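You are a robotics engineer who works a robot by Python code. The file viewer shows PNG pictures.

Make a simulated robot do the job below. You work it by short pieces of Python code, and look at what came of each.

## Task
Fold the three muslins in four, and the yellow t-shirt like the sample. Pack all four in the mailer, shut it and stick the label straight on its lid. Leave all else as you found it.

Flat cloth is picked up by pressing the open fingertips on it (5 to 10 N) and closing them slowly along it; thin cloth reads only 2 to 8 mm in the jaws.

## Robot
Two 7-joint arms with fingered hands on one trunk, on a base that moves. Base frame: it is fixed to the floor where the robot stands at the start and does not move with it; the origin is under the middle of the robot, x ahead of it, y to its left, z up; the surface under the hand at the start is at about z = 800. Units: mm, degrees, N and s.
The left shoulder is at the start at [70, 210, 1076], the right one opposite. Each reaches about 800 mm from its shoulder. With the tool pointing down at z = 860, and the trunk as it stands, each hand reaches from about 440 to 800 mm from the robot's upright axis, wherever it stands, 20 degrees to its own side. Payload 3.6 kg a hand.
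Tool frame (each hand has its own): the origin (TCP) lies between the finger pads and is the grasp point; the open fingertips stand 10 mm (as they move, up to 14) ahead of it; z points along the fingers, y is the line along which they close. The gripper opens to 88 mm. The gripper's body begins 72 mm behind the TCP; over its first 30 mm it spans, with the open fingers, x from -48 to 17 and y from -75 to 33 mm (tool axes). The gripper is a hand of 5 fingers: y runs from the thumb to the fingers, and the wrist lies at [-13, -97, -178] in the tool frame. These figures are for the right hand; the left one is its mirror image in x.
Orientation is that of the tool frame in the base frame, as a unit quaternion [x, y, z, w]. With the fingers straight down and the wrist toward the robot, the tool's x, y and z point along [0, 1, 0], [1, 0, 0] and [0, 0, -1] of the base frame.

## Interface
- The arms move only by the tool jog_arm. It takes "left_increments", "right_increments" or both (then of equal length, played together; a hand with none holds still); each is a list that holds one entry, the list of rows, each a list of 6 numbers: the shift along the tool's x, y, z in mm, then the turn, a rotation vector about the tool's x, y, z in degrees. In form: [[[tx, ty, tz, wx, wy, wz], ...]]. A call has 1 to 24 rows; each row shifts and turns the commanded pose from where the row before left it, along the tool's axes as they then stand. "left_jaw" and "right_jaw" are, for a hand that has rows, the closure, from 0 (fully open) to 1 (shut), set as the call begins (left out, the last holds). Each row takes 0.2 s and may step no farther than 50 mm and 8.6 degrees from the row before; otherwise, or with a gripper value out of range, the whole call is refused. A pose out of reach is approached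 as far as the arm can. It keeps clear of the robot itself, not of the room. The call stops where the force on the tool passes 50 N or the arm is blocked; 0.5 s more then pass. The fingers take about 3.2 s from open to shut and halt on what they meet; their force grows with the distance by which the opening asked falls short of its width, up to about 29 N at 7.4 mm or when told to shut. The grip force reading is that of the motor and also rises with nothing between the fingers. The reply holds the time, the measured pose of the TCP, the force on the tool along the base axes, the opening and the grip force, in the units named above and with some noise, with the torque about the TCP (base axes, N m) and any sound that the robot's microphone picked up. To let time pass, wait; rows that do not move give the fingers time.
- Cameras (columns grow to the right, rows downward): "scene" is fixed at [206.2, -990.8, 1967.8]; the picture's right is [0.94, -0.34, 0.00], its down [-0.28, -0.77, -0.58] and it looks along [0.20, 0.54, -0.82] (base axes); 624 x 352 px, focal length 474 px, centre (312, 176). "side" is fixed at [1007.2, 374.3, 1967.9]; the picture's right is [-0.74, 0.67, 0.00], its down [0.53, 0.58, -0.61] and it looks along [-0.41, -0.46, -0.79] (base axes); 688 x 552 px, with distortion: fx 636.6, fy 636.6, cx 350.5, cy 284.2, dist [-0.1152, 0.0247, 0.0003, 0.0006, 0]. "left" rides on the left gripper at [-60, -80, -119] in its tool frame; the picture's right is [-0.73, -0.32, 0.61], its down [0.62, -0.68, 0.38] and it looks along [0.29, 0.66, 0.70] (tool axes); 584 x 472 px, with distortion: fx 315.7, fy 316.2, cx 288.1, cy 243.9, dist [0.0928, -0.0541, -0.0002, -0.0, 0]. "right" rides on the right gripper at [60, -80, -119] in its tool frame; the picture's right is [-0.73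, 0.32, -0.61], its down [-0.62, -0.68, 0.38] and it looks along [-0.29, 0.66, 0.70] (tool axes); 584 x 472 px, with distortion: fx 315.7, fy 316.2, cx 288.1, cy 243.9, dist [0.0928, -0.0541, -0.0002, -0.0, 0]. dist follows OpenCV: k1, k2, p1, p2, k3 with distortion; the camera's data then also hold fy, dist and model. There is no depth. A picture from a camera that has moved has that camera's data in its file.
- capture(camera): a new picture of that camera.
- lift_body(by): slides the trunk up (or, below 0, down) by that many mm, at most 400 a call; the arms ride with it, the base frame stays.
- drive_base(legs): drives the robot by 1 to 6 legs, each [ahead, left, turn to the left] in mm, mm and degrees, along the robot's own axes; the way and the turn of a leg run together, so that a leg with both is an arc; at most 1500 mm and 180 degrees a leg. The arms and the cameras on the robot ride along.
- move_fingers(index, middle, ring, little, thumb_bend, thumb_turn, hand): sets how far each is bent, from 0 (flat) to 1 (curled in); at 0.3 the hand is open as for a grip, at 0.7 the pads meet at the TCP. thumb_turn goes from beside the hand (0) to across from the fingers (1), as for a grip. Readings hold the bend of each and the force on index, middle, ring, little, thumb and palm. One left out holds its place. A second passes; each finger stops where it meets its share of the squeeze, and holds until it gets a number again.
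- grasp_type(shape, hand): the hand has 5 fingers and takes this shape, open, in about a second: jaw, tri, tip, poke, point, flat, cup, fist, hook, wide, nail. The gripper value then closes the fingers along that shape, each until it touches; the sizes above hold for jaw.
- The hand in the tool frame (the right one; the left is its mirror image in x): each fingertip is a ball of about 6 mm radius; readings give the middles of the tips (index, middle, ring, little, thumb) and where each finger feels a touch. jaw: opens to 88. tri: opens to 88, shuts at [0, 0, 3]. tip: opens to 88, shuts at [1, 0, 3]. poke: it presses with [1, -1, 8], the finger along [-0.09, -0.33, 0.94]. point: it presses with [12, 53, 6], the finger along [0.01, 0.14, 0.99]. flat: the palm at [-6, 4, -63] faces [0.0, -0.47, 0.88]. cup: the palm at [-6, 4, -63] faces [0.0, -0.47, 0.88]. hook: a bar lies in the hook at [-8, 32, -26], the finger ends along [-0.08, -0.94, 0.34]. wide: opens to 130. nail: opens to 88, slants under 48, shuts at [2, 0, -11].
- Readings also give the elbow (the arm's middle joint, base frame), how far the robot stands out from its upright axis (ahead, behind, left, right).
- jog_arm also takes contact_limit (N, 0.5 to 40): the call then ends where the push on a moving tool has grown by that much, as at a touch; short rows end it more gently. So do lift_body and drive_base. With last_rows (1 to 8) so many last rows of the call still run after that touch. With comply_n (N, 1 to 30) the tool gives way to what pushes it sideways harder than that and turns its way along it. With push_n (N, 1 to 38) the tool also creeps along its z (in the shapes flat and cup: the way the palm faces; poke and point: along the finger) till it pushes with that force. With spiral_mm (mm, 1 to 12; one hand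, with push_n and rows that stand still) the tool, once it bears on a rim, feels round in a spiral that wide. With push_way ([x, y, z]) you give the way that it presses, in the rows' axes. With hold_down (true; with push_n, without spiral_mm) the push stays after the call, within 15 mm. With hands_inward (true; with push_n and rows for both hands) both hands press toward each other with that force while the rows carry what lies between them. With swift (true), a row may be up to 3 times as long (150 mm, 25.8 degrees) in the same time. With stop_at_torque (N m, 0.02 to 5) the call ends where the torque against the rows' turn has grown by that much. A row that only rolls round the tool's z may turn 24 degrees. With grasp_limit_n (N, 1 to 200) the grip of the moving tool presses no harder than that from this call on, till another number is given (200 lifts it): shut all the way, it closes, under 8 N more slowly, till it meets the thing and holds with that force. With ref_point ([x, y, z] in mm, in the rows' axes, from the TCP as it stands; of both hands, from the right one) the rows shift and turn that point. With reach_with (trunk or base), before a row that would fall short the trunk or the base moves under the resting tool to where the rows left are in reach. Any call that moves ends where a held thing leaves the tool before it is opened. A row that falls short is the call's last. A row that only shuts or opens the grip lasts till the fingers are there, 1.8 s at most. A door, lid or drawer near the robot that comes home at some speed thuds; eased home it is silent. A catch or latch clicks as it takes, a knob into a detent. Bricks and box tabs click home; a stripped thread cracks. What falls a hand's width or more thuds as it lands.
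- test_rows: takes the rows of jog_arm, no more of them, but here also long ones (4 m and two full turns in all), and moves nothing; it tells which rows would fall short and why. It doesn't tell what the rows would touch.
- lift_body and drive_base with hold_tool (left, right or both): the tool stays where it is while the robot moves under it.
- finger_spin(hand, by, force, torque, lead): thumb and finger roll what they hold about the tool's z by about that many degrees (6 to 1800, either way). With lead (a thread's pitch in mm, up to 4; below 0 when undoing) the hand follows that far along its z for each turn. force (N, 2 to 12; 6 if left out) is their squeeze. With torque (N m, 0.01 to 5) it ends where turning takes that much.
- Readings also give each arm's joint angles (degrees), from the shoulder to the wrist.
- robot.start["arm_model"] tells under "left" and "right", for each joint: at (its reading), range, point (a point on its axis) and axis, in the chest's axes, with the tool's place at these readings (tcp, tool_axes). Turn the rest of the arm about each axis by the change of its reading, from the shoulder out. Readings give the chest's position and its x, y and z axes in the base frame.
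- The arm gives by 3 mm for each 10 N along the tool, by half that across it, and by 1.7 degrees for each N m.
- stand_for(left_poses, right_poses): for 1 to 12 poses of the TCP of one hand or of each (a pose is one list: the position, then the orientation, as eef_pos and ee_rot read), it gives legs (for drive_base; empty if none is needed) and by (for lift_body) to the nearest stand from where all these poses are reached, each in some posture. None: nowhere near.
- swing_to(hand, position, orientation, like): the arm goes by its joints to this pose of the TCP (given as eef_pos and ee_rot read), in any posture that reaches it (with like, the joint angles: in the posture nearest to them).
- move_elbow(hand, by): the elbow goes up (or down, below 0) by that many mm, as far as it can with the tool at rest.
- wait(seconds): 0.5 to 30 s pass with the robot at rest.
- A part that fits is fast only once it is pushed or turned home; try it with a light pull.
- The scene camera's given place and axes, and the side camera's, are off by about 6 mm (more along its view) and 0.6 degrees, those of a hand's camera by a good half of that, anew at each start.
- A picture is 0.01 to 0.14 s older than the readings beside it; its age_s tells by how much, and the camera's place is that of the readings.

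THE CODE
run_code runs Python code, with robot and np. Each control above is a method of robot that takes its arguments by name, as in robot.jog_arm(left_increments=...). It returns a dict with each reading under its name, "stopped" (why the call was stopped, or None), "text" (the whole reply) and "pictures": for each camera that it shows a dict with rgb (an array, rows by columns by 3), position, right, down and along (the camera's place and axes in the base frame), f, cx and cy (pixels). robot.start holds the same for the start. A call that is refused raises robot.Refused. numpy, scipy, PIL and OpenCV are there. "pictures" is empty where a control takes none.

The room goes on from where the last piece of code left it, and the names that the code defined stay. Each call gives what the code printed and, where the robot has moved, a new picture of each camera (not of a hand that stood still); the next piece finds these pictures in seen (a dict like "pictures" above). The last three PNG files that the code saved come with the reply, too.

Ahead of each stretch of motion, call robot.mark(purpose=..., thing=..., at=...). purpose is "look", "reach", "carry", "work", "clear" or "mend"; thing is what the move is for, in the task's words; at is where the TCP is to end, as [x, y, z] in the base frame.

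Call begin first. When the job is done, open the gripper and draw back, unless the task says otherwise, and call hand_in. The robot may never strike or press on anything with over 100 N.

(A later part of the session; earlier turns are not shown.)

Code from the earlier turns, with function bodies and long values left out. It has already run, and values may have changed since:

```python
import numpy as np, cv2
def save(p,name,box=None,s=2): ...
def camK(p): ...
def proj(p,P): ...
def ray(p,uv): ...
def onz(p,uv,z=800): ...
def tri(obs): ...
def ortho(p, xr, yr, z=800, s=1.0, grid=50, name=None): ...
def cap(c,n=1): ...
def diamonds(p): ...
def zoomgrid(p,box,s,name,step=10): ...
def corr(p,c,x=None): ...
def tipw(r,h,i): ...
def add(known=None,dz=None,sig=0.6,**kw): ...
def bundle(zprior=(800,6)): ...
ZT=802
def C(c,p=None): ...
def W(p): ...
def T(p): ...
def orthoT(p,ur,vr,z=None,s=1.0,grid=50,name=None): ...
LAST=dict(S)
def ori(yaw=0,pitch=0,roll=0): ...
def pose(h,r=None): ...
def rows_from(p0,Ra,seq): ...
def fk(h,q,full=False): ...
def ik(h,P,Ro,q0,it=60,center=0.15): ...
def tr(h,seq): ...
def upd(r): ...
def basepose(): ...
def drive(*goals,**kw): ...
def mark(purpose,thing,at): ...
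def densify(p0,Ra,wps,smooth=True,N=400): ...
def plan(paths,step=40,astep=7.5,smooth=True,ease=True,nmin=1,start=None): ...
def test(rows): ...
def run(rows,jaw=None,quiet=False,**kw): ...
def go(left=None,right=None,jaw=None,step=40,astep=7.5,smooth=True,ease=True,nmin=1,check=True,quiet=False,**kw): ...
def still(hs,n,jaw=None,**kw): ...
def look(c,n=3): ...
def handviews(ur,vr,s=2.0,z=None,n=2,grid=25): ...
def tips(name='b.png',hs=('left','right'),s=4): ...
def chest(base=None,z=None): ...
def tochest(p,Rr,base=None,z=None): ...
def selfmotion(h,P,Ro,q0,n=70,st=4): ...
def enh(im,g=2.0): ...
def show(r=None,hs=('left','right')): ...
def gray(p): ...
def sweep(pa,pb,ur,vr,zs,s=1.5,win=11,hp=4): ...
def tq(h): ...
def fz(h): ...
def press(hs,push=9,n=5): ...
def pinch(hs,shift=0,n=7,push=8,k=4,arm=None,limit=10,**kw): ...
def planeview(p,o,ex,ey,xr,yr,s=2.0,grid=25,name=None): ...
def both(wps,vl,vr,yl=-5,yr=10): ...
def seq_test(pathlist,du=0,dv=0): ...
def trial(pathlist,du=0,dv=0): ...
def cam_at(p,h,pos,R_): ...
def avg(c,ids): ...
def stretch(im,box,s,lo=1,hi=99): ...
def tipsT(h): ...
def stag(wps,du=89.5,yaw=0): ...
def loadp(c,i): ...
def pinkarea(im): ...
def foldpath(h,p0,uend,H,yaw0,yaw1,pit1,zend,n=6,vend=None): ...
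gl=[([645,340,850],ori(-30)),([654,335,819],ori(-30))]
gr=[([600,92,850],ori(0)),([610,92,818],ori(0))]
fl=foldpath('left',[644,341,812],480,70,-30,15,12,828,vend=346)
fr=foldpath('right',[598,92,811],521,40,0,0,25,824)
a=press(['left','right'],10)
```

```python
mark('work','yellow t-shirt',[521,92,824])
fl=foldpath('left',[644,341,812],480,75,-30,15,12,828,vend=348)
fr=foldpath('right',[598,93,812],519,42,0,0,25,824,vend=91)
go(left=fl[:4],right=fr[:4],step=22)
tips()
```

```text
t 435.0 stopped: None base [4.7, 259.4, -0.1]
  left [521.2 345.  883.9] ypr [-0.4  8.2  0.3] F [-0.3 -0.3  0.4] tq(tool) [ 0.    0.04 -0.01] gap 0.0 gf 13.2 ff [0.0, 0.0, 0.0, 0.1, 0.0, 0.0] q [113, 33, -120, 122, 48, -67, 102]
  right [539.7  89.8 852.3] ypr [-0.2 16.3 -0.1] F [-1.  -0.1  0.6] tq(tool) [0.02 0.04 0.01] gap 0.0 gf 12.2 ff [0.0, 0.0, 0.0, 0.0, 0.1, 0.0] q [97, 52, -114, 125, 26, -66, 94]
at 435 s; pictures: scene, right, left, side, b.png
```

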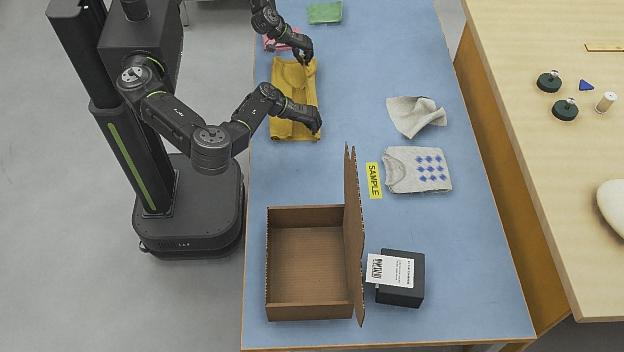

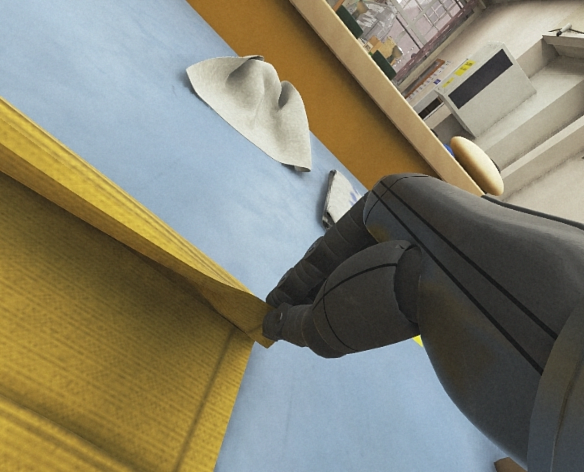

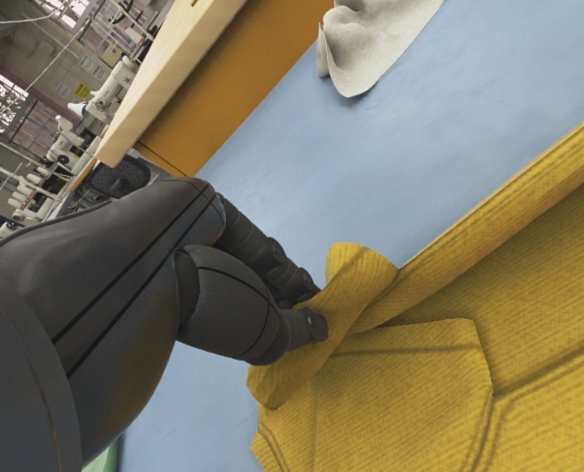

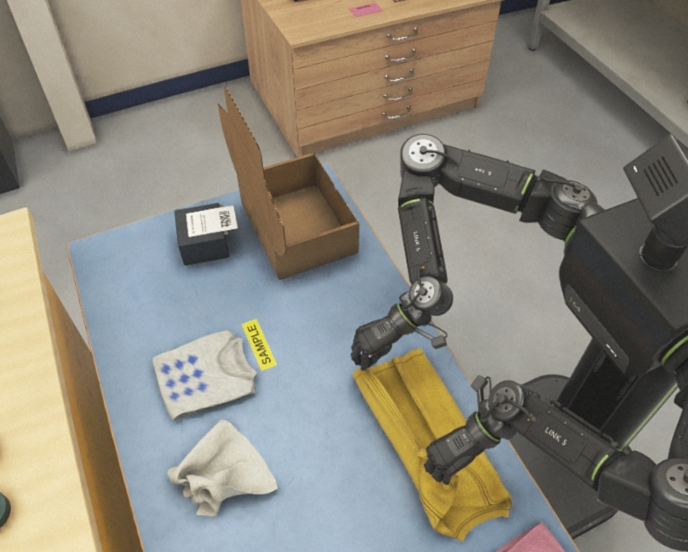

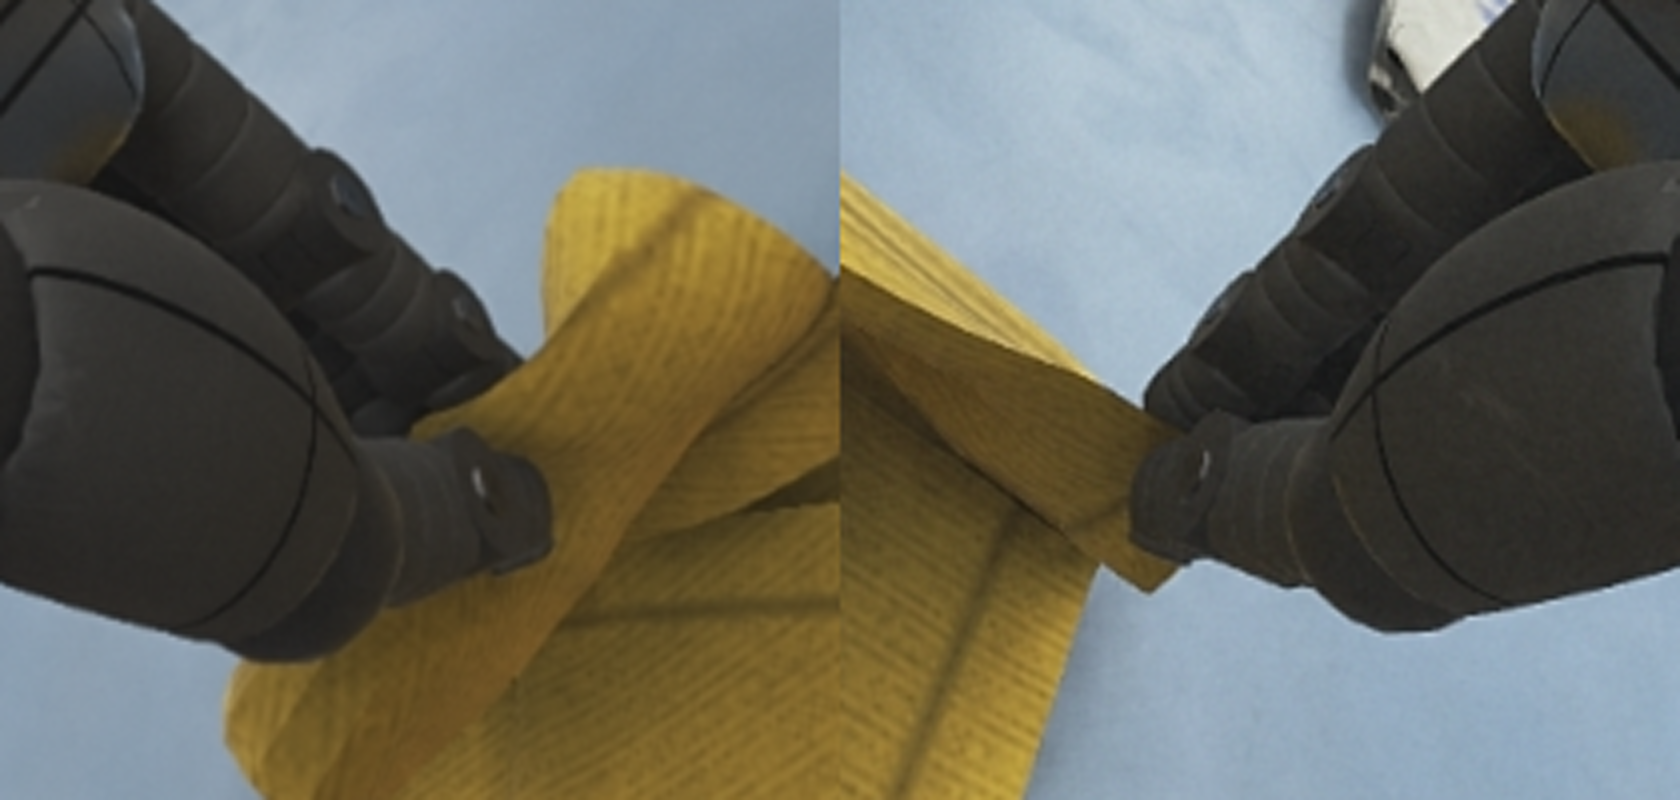

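```python
fl2=[([492,347,862],ori(8,10)),([472,349,830],ori(15,12))]
fr2=[([524,91,843],ori(0,21)),([513,91,826],ori(0,25))]
go(left=fl2,right=fr2,step=20)
sc=look('scene',3); sd=look('side',3)
orthoT(sc,(360,660),(30,500),ZT+6,2,50,'a.png');orthoT(sd,(360,660),(30,500),ZT+6,2,50,'c.png')
tips()
```

```text
t 436.9 stopped: None base [4.7, 259.4, -0.1]
  left [472.1 348.4 829.4] ypr [15.4 12.  -0.3] F [ 0.1 -0.9  0.8] tq(tool) [ 0.04  0.1  -0.05] gap 0.0 gf 13.4 ff [0.0, 0.0, 0.1, 0.0, 0.1, 0.1] q [114, 19, -133, 128, 45, -80, 137]
  right [512.7  91.1 825.9] ypr [ 0.3 25.1 -0.2] F [-0.6  0.   1.2] tq(tool) [0.14 0.01 0.02] gap 0.0 gf 13.0 ff [0.0, 0.0, 0.0, 0.0, 0.1, 0.0] q [89, 54, -117, 131, 5, -73, 104]
at 437 s; pictures: scene, right, left, side, a.png, c.png, b.png
```

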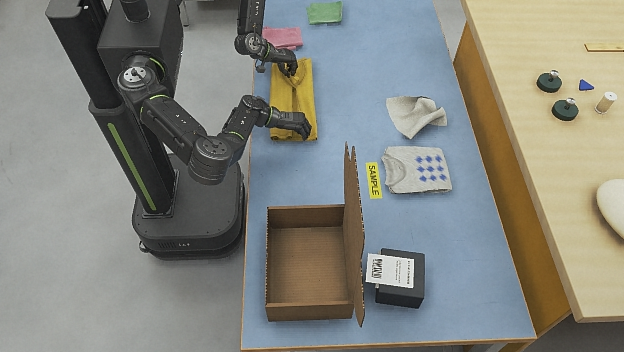

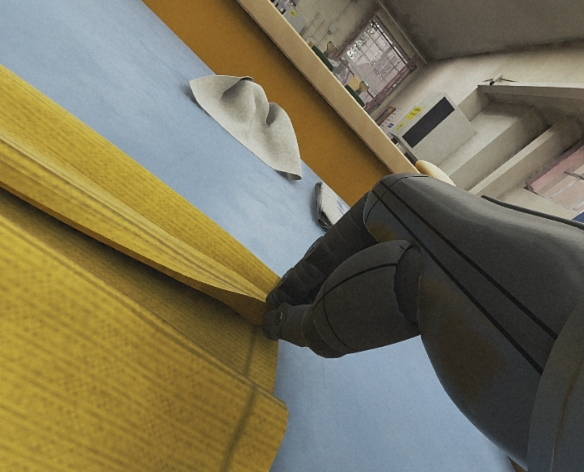

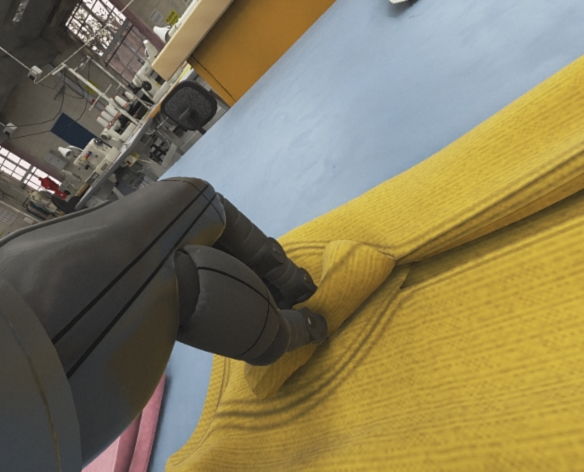

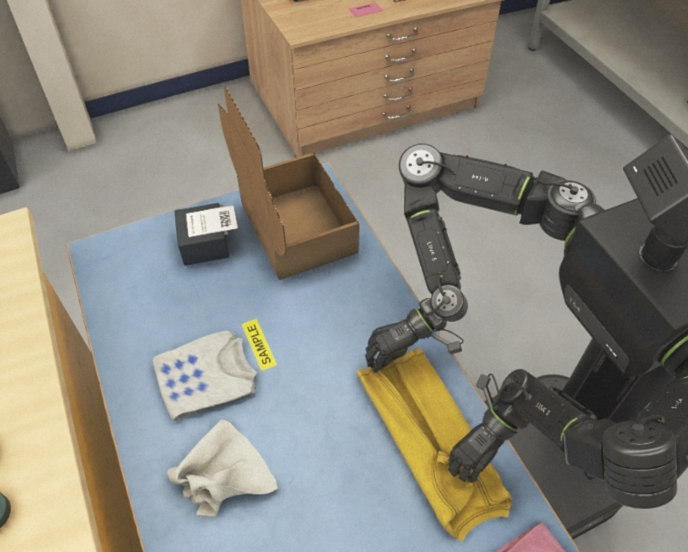

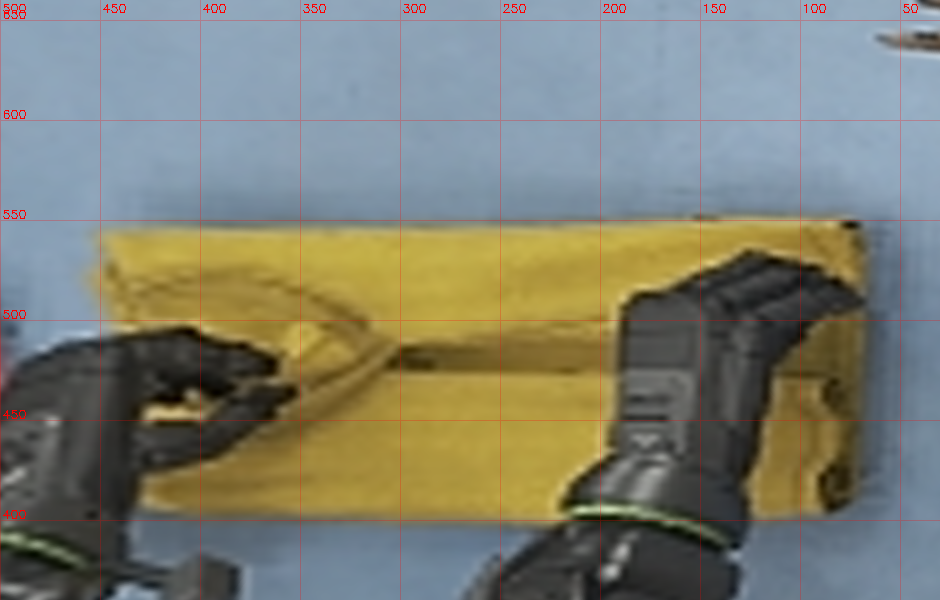

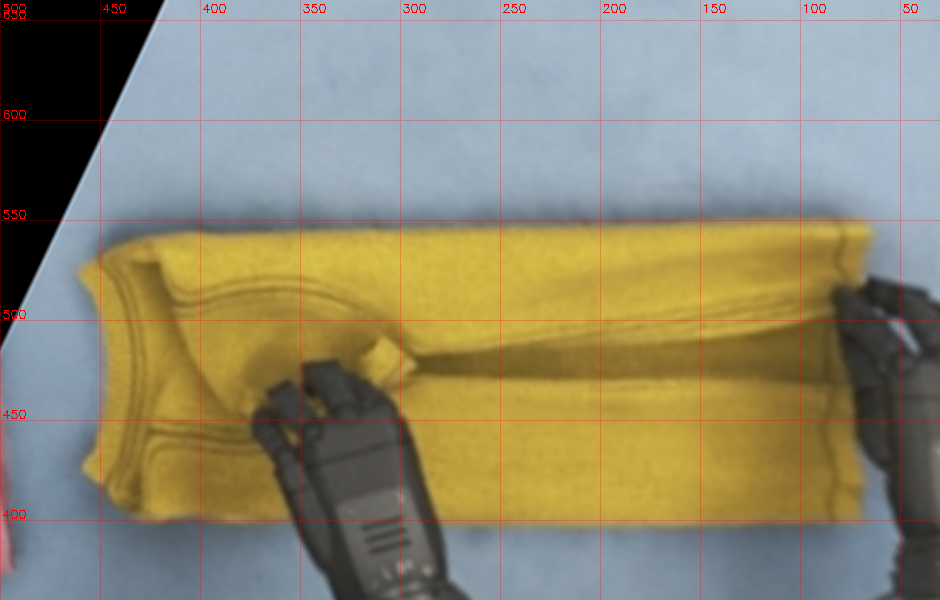

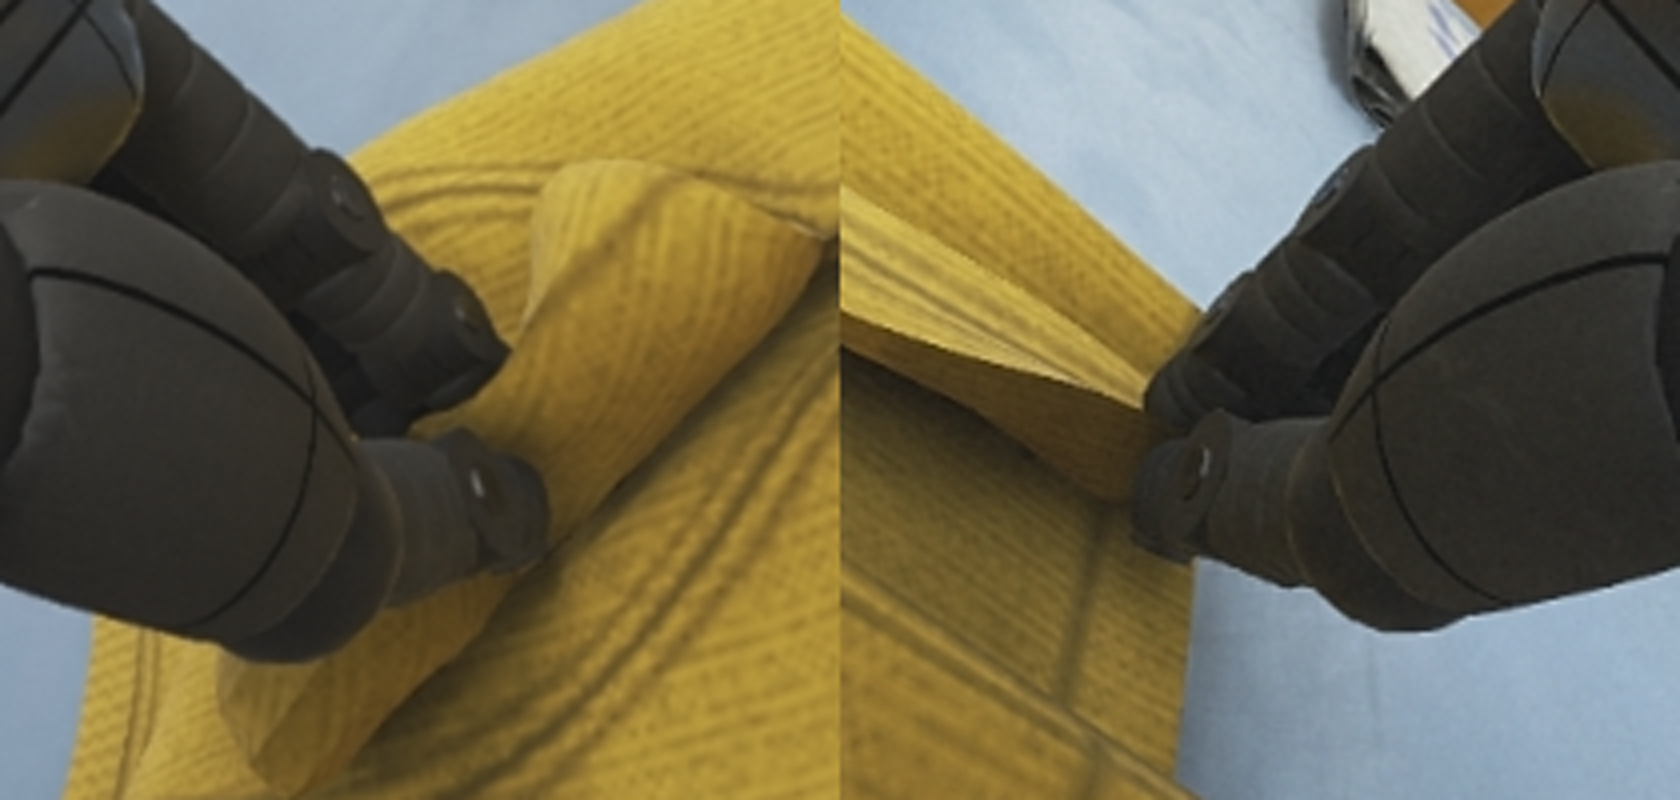

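```python
mark('clear','yellow t-shirt',[480,91,880])
go(left=[([458,344,828],ori(18,8)),([440,337,829],ori(20,3))],
   right=[([500,91,825],ori(0,16)),([486,91,826],ori(0,8))],jaw=0.64,step=6,ease=False,quiet=True)
go(left=[([438,340,850],ori(16,2)),([460,400,905],ori(-10,0))],
   right=[([478,91,846],ori(2,5)),([470,120,900],ori(20,0))],step=28)
sc=look('scene',3); sd=look('side',3)
orthoT(sc,(360,660),(30,500),ZT+6,2,50,'b.png');orthoT(sd,(360,660),(30,500),ZT+6,2,50,'c.png')
```

```text
t 440.5 stopped: None base [4.7, 259.4, -0.1]
  left [460.4 400.5 904.9] ypr [-9.8  0.1 -0.1] F [-0.4 -0.2  0.4] tq(tool) [-0.    0.04 -0.01] gap 31.1 gf 0.1 ff [0.0, 0.0, 0.1, 0.0, 0.0, 0.0] q [128, 47, -130, 133, 61, -56, 85]
  right [470.4 120.5 900.5] ypr [19.9 -0.1 -0.1] F [-0.7  0.6 -0.4] tq(tool) [-0.08 -0.11  0.05] gap 31.5 gf 0.1 ff [0.1, 0.0, 0.1, 0.0, 0.0, 0.1] q [109, 56, -110, 130, 62, -60, 64]
at 441 s; pictures: scene, right, left, side, b.png, c.png
```

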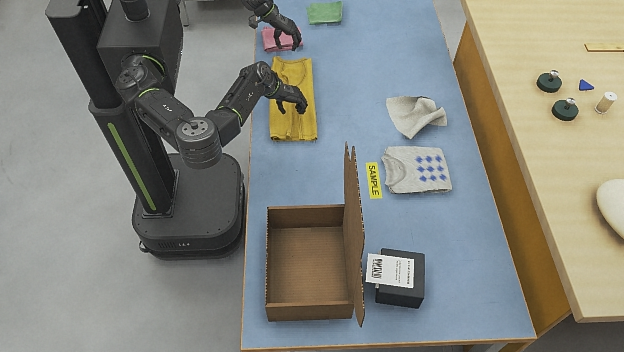

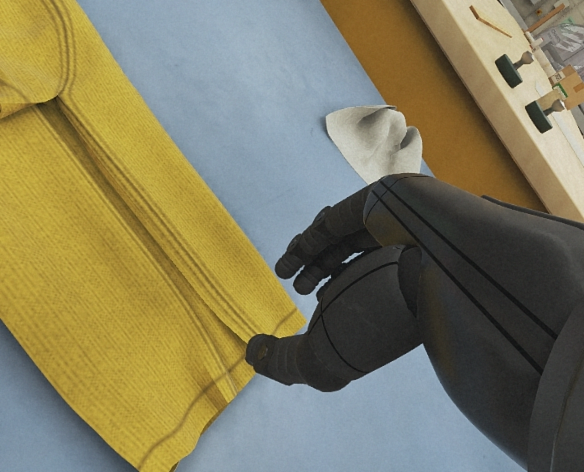

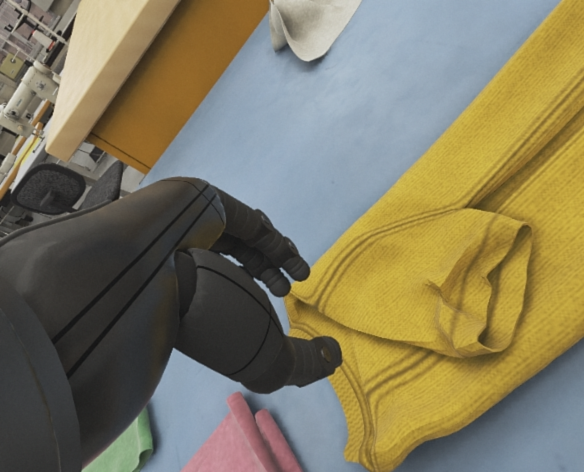

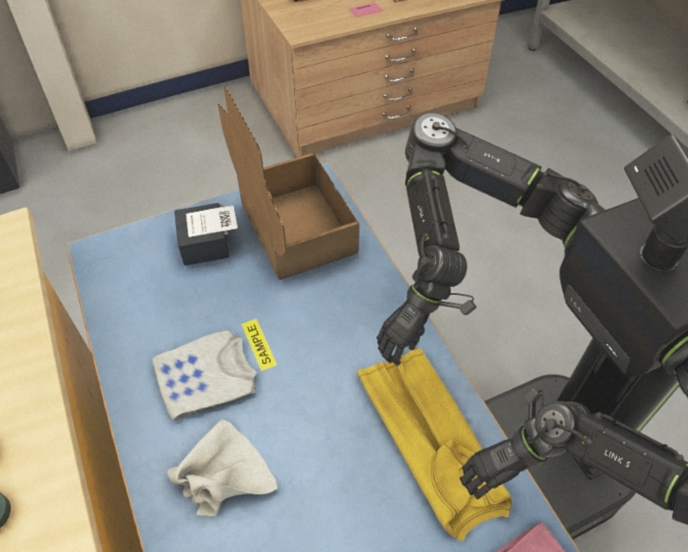

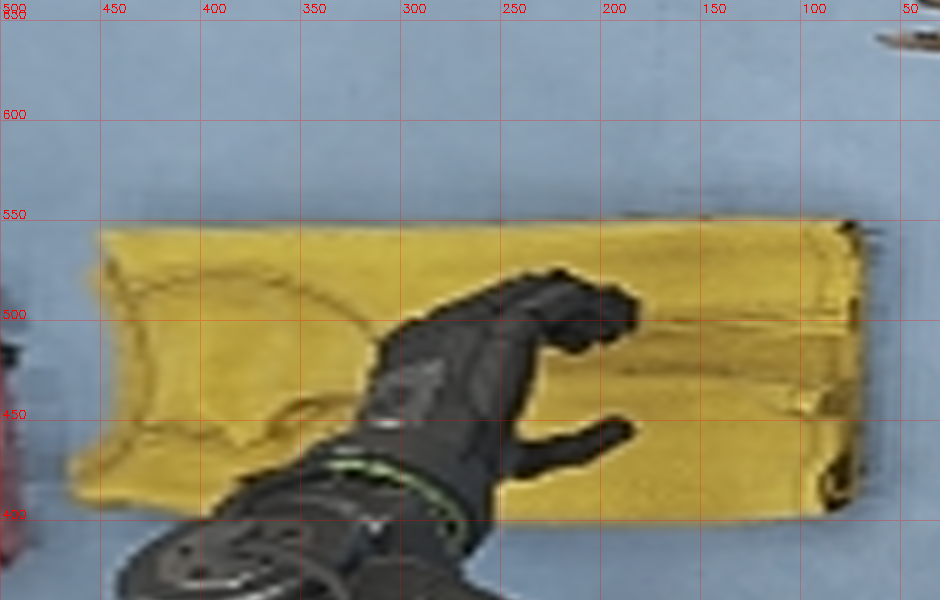

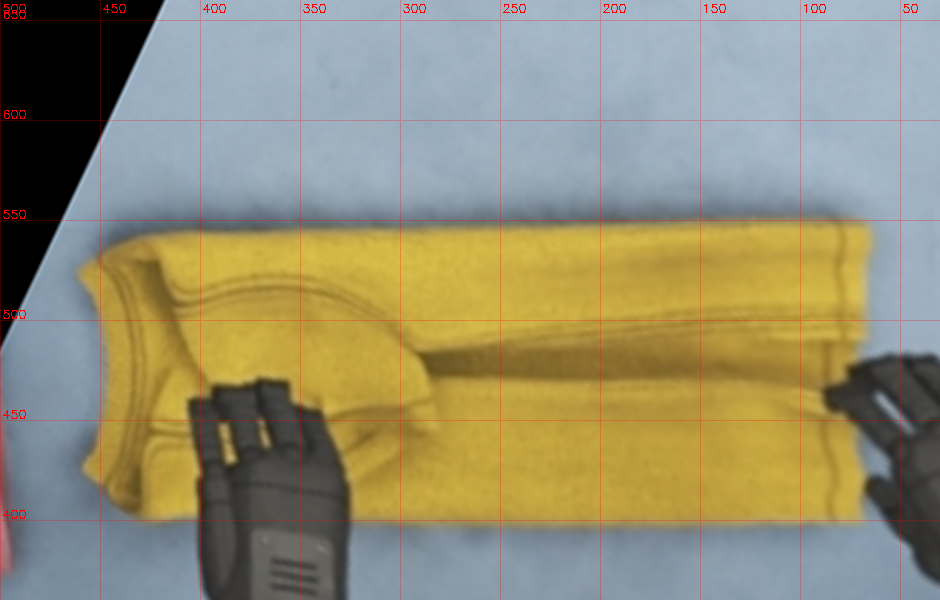

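```python
L=look('left',3)
save(L,'a.png',(250,180,584,472),3)
orthoT(L,(380,570),(270,490),ZT+14,4,10,'b.png')
# triangulate some points: collar tips
sd=look('side',3)
save(sd,'c.png',(400,420,540,552),7)
print(LAST.keys())
```

```text
dict_keys(['stopped', 'text', 't', 'left_eef_pos', 'left_ee_rot', 'left_ft_force', 'left_torque', 'left_finger_gap', 'left_finger_force', 'left_shape', 'left_bend', 'left_finger forces', 'left_fingertips', 'left_joint angles', 'left_elbow', 'right_eef_pos', 'right_ee_rot', 'right_ft_force', 'right_torque', 'right_finger_gap', 'right_finger_force', 'right_shape', 'right_bend', 'right_finger forces', 'right_fingertips', 'right_joint angles', 'right_elbow', 'trunk travel left (down, up)', 'robot x, y, heading', 'stands out', 'chest position', 'chest axes', 'pictures', 'arm_model', "left joints allow a turn about the tool's z of", "right joints allow a turn about the tool's z of", 'left_mean force', 'right_mean force', 'cut short', 'left_touch', 'stopped in row 4 (right hand)', 'right_touch', 'stopped in row 3 (left hand)'])
at 441 s; pictures: a.png, b.png, c.png
```

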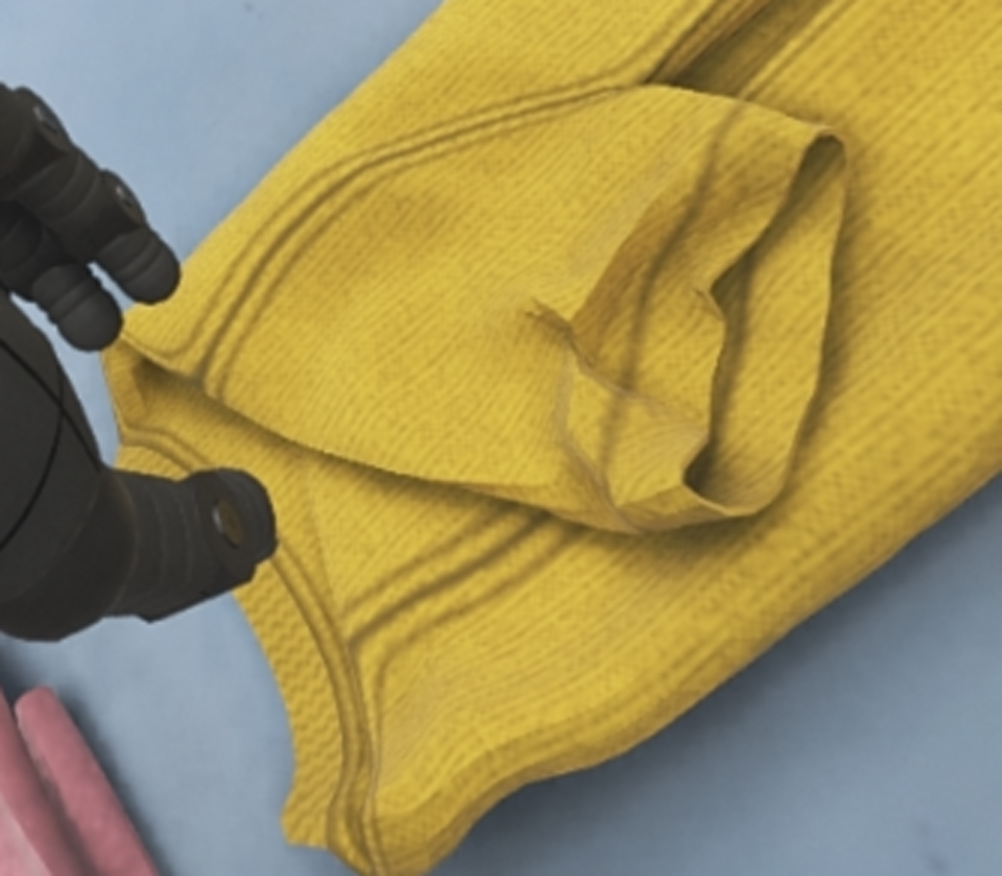

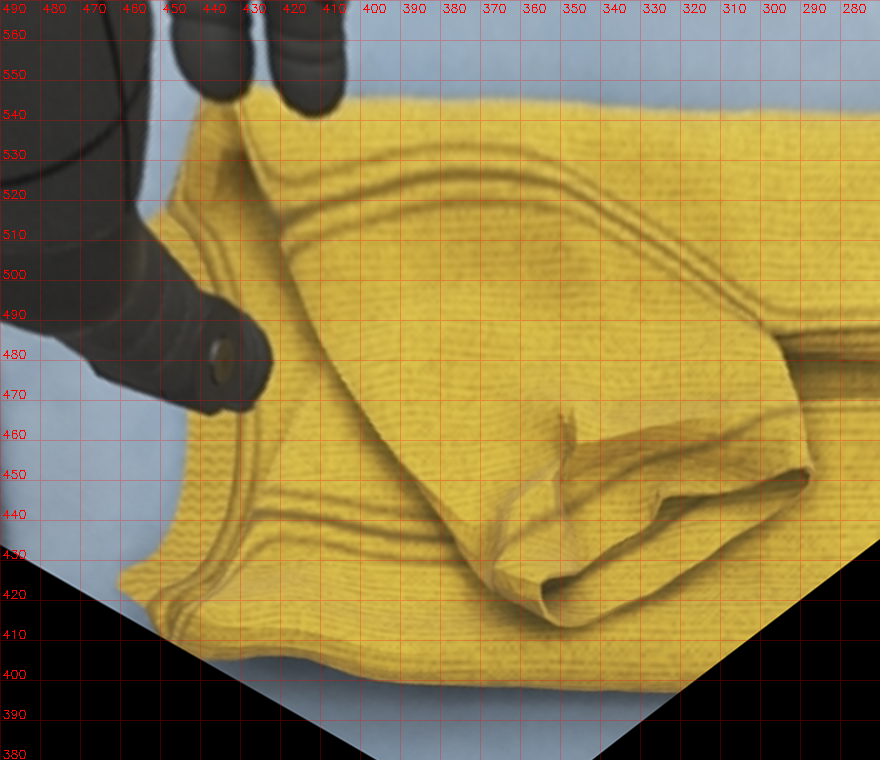

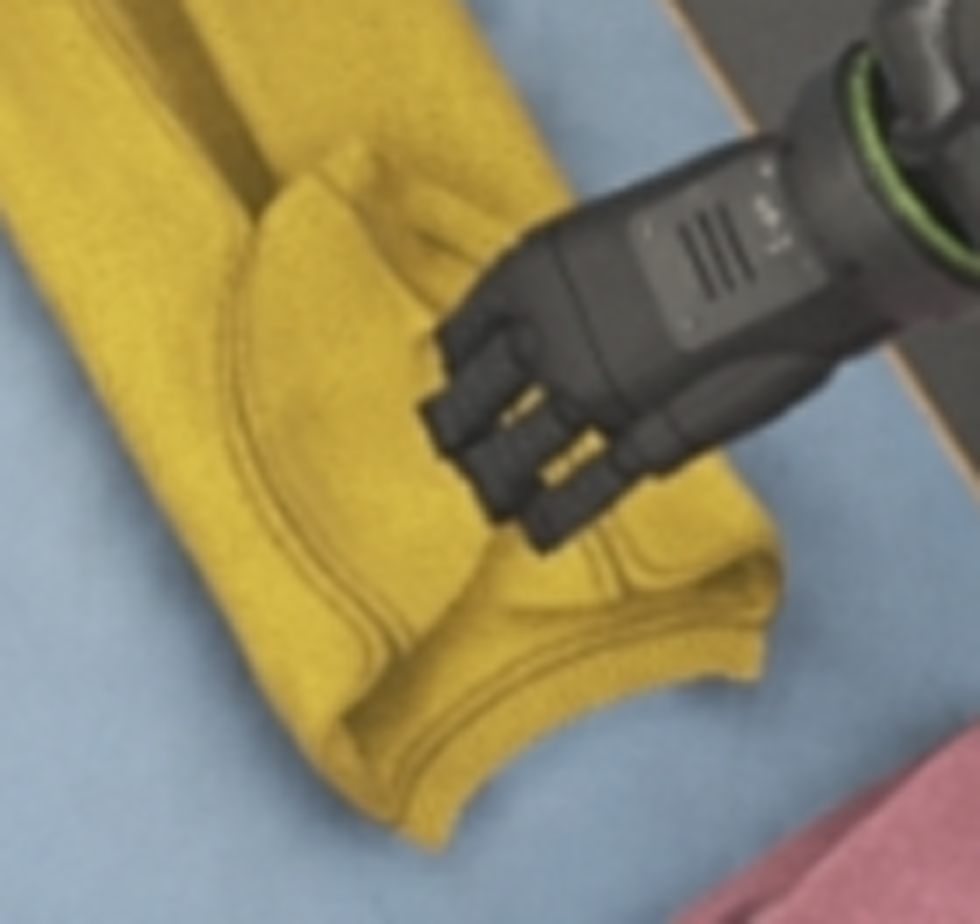

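```python
def arc(u,v0,z0,vend,zend,H,yaw,p1,n=8):
    vc=(v0+vend)/2; r=(v0-vend)/2; out=[]
    for i in range(1,n+1):
        s=i/n; th=np.pi*s
        out.append(([u,vc+r*np.cos(th),z0+H*np.sin(th)+(zend-z0)*s],ori(yaw,p1*s)))
    return out
gl=[([505,432,895],ori(-60)),([520,436,865],ori(-90)),([520,436,820],ori(-90))]
gr=[([425,330,900],ori(65)),([422,436,868],ori(90)),([422,440,820],ori(90))]
al=arc(520,417,812,112,835,120,-90,-35); ar=arc(422,419,812,112,835,120,90,30)
for du in (0,-50):
    trial([{'left':gl,'right':gr},{'left':al,'right':ar}],du=du)
```

```text
left hand would fall short: row 11 (row 11: joint 2, 6 at its end (1 is at the shoulder); short by 11.0 mm and 1.0 degrees; no clear posture reaches the last pose from here; it does with the base 0.0 mm ahead and -100.0 to the left; it does with the tool turned by [-29.0, 9.0, 0.0] degrees about the base axes; with reach_with the robot looks for a place from which the rows are in reach)
left fingertips at the last pose, as now bent (base frame): [[520.0, -64.0, 818.0], [533.0, -68.0, 820.0], [546.0, -75.0, 822.0], [556.0, -86.0, 829.0], [535.0, -32.0, 846.0]]
right fingertips at the last pose, as now bent (base frame): [[438.0, 0.0, 842.0], [451.0, -4.0, 842.0], [464.0, -10.0, 845.0], [475.0, -18.0, 856.0], [430.0, -40.0, 821.0]]
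left hand would fall short: row 10, 11 (row 10: joint 2, 6 at its end (1 is at the shoulder); short by 36.0 mm and 3.0 degrees; no clear posture reaches the last pose from here; it does with the base 71.0 mm ahead and -71.0 to the left; it does with the tool turned by [-26.0, -10.0, -12.0] degrees about the base axes; with reach_with the robot looks for a place from which the rows are in reach)
left fingertips at the last pose, as now bent (base frame): [[567.0, -79.0, 818.0], [581.0, -83.0, 820.0], [593.0, -90.0, 821.0], [603.0, -101.0, 828.0], [583.0, -47.0, 846.0]]
right fingertips at the last pose, as now bent (base frame): [[485.0, -15.0, 842.0], [499.0, -19.0, 842.0], [512.0, -26.0, 846.0], [523.0, -33.0, 856.0], [478.0, -55.0, 821.0]]
at 441 s; pictures: scene, side
```

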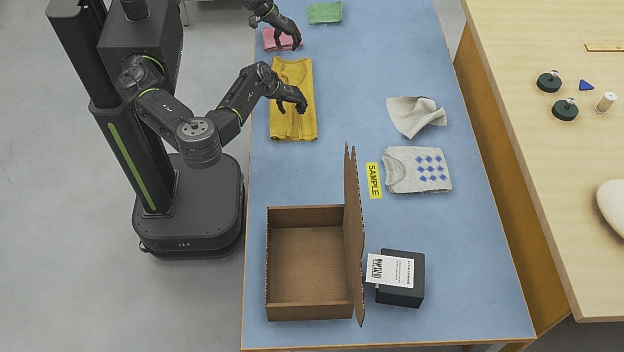

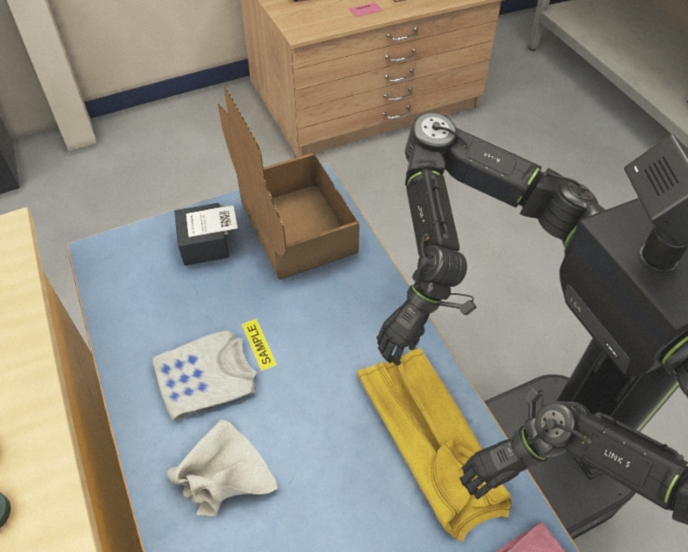

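```python
for pl in (-25,-18):
    al=arc(520,417,812,112,835,120,-90,pl); ar=arc(422,419,812,112,835,120,90,30)
    el=[([520,85,836],ori(-90,-5)),([520,80,880],ori(-80,0))]; er=[([422,85,836],ori(90,10)),([422,60,880],ori(80,0))]
    trial([{'left':gl,'right':gr},{'left':al,'right':ar},{'left':el,'right':er}])
```

```text
every row is in reach
left fingertips at the last pose, as now bent (base frame): [[512.0, -102.0, 875.0], [526.0, -103.0, 876.0], [540.0, -106.0, 879.0], [552.0, -110.0, 889.0], [523.0, -59.0, 877.0]]
right fingertips at the last pose, as now bent (base frame): [[426.0, -49.0, 876.0], [439.0, -56.0, 876.0], [451.0, -62.0, 880.0], [463.0, -66.0, 891.0], [410.0, -91.0, 878.0]]
every row is in reach
left fingertips at the last pose, as now bent (base frame): [[512.0, -103.0, 875.0], [526.0, -104.0, 876.0], [539.0, -106.0, 879.0], [552.0, -110.0, 889.0], [523.0, -59.0, 877.0]]
right fingertips at the last pose, as now bent (base frame): [[426.0, -49.0, 876.0], [439.0, -56.0, 876.0], [451.0, -62.0, 880.0], [463.0, -66.0, 891.0], [410.0, -91.0, 878.0]]
at 441 s; pictures: scene, side
```

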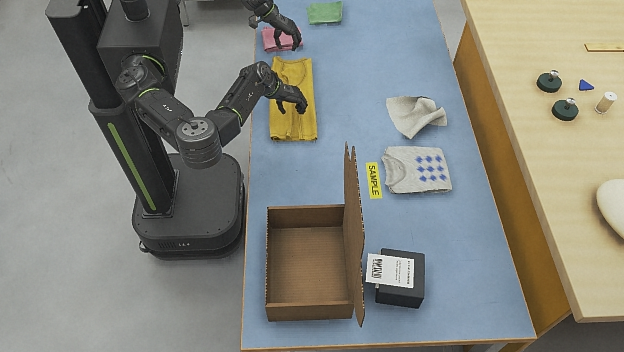

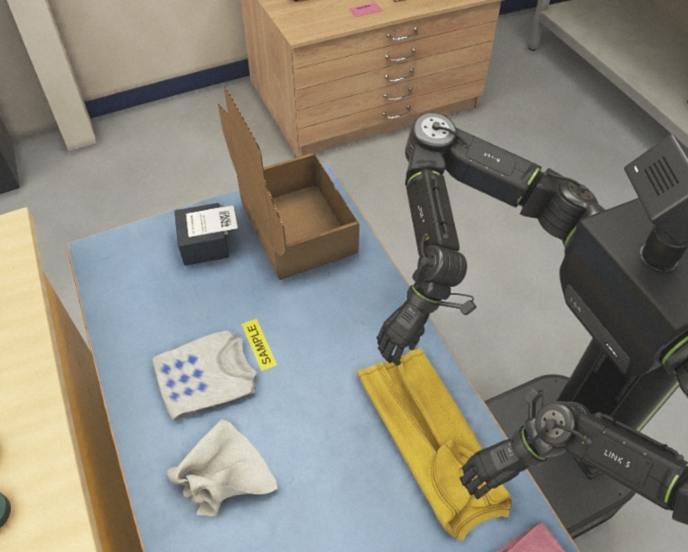

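```python
mark('reach','yellow t-shirt',[422,440,812])
go(left=gl,right=gr,jaw={'left':0.42,'right':0.48},step=40,quiet=True)
a=press(['left','right'],9)
tips()
```

```text
t 446.2 stopped: None base [4.6, 259.4, -0.1]
  left [520.  435.4 813. ] ypr [-89.6   0.6  -0. ] F [-0.5  0.3  8.3] tq(tool) [-0.22  0.07 -0.03] gap 51.1 gf 0.1 ff [0.1, 0.0, 0.0, 0.0, 0.0, 0.0] q [92, 50, -108, 89, 128, -54, -67]
  right [421.7 439.7 812.4] ypr [89.9 -0.7 -0.2] F [-1.5  1.4 10.2] tq(tool) [ 0.43 -0.09  0.06] gap 46.2 gf 0.0 ff [0.0, 0.1, 0.0, 0.0, 0.2, 0.0] q [90, 2, -104, 88, 94, -40, -6]
left push 8.1 arm toward fingers 30.1 half span 31.6
right push 10.0 arm toward fingers -29.4 half span 29.1
at 446 s; pictures: scene, right, left, side, b.png
```

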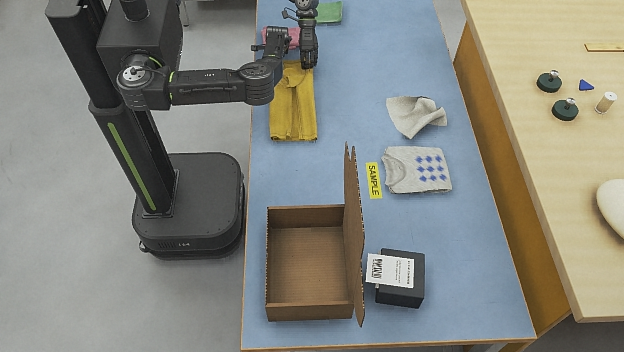

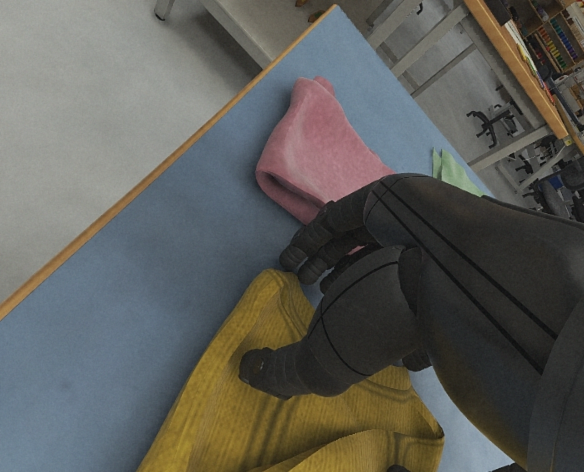

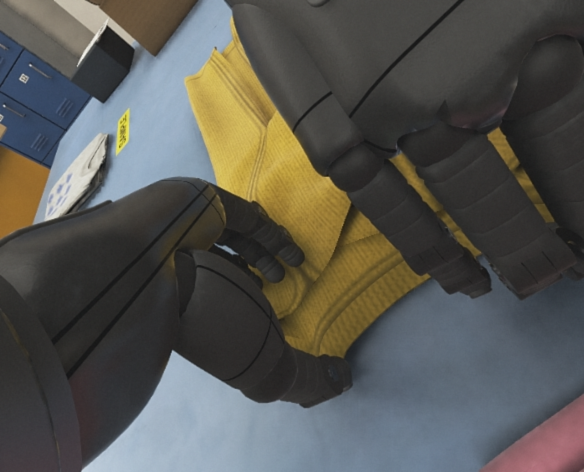

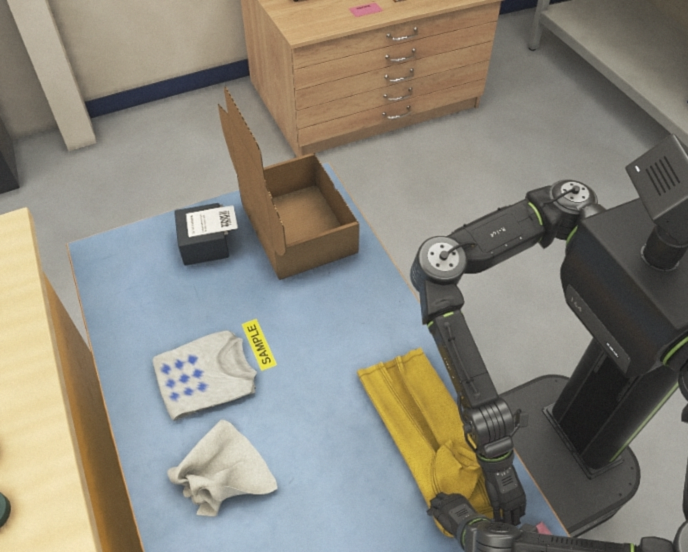

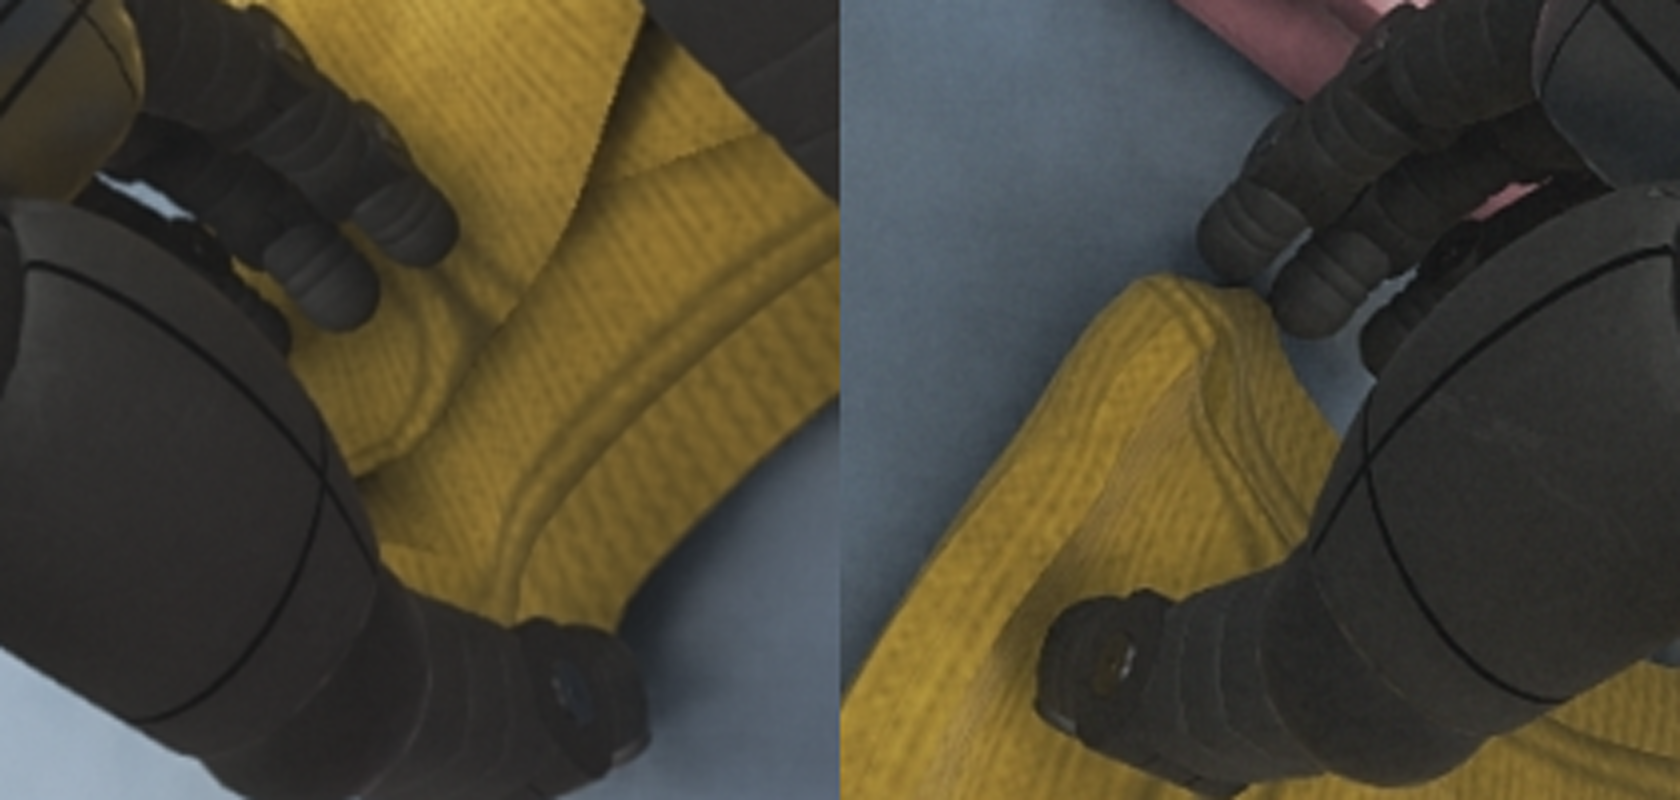

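```python
pinch(['left','right'],shift={'left':16,'right':-16},push=9,n=12,k=6,limit=14,arm=a)
tips()
```

```text
t 449.0 stopped: None base [4.7, 259.4, -0.1]
  left [519.9 418.6 813.8] ypr [-90.    0.7  -0.2] F [ 0.6 -1.4  8.3] tq(tool) [-0.03 -0.   -0.02] gap 0.0 gf 13.6 ff [0.0, 0.0, 0.0, 0.0, 0.0, 0.0] q [92, 48, -108, 89, 127, -53, -65]
  right [422.4 422.8 813.1] ypr [89.8 -0.8 -0.1] F [-1.5  1.6  8.4] tq(tool) [ 0.26 -0.13  0.07] gap 0.0 gf 13.7 ff [0.0, 0.1, 0.0, 0.0, 0.0, 0.0] q [90, 6, -104, 91, 93, -40, -6]
at 449 s; pictures: scene, right, left, side, b.png
```

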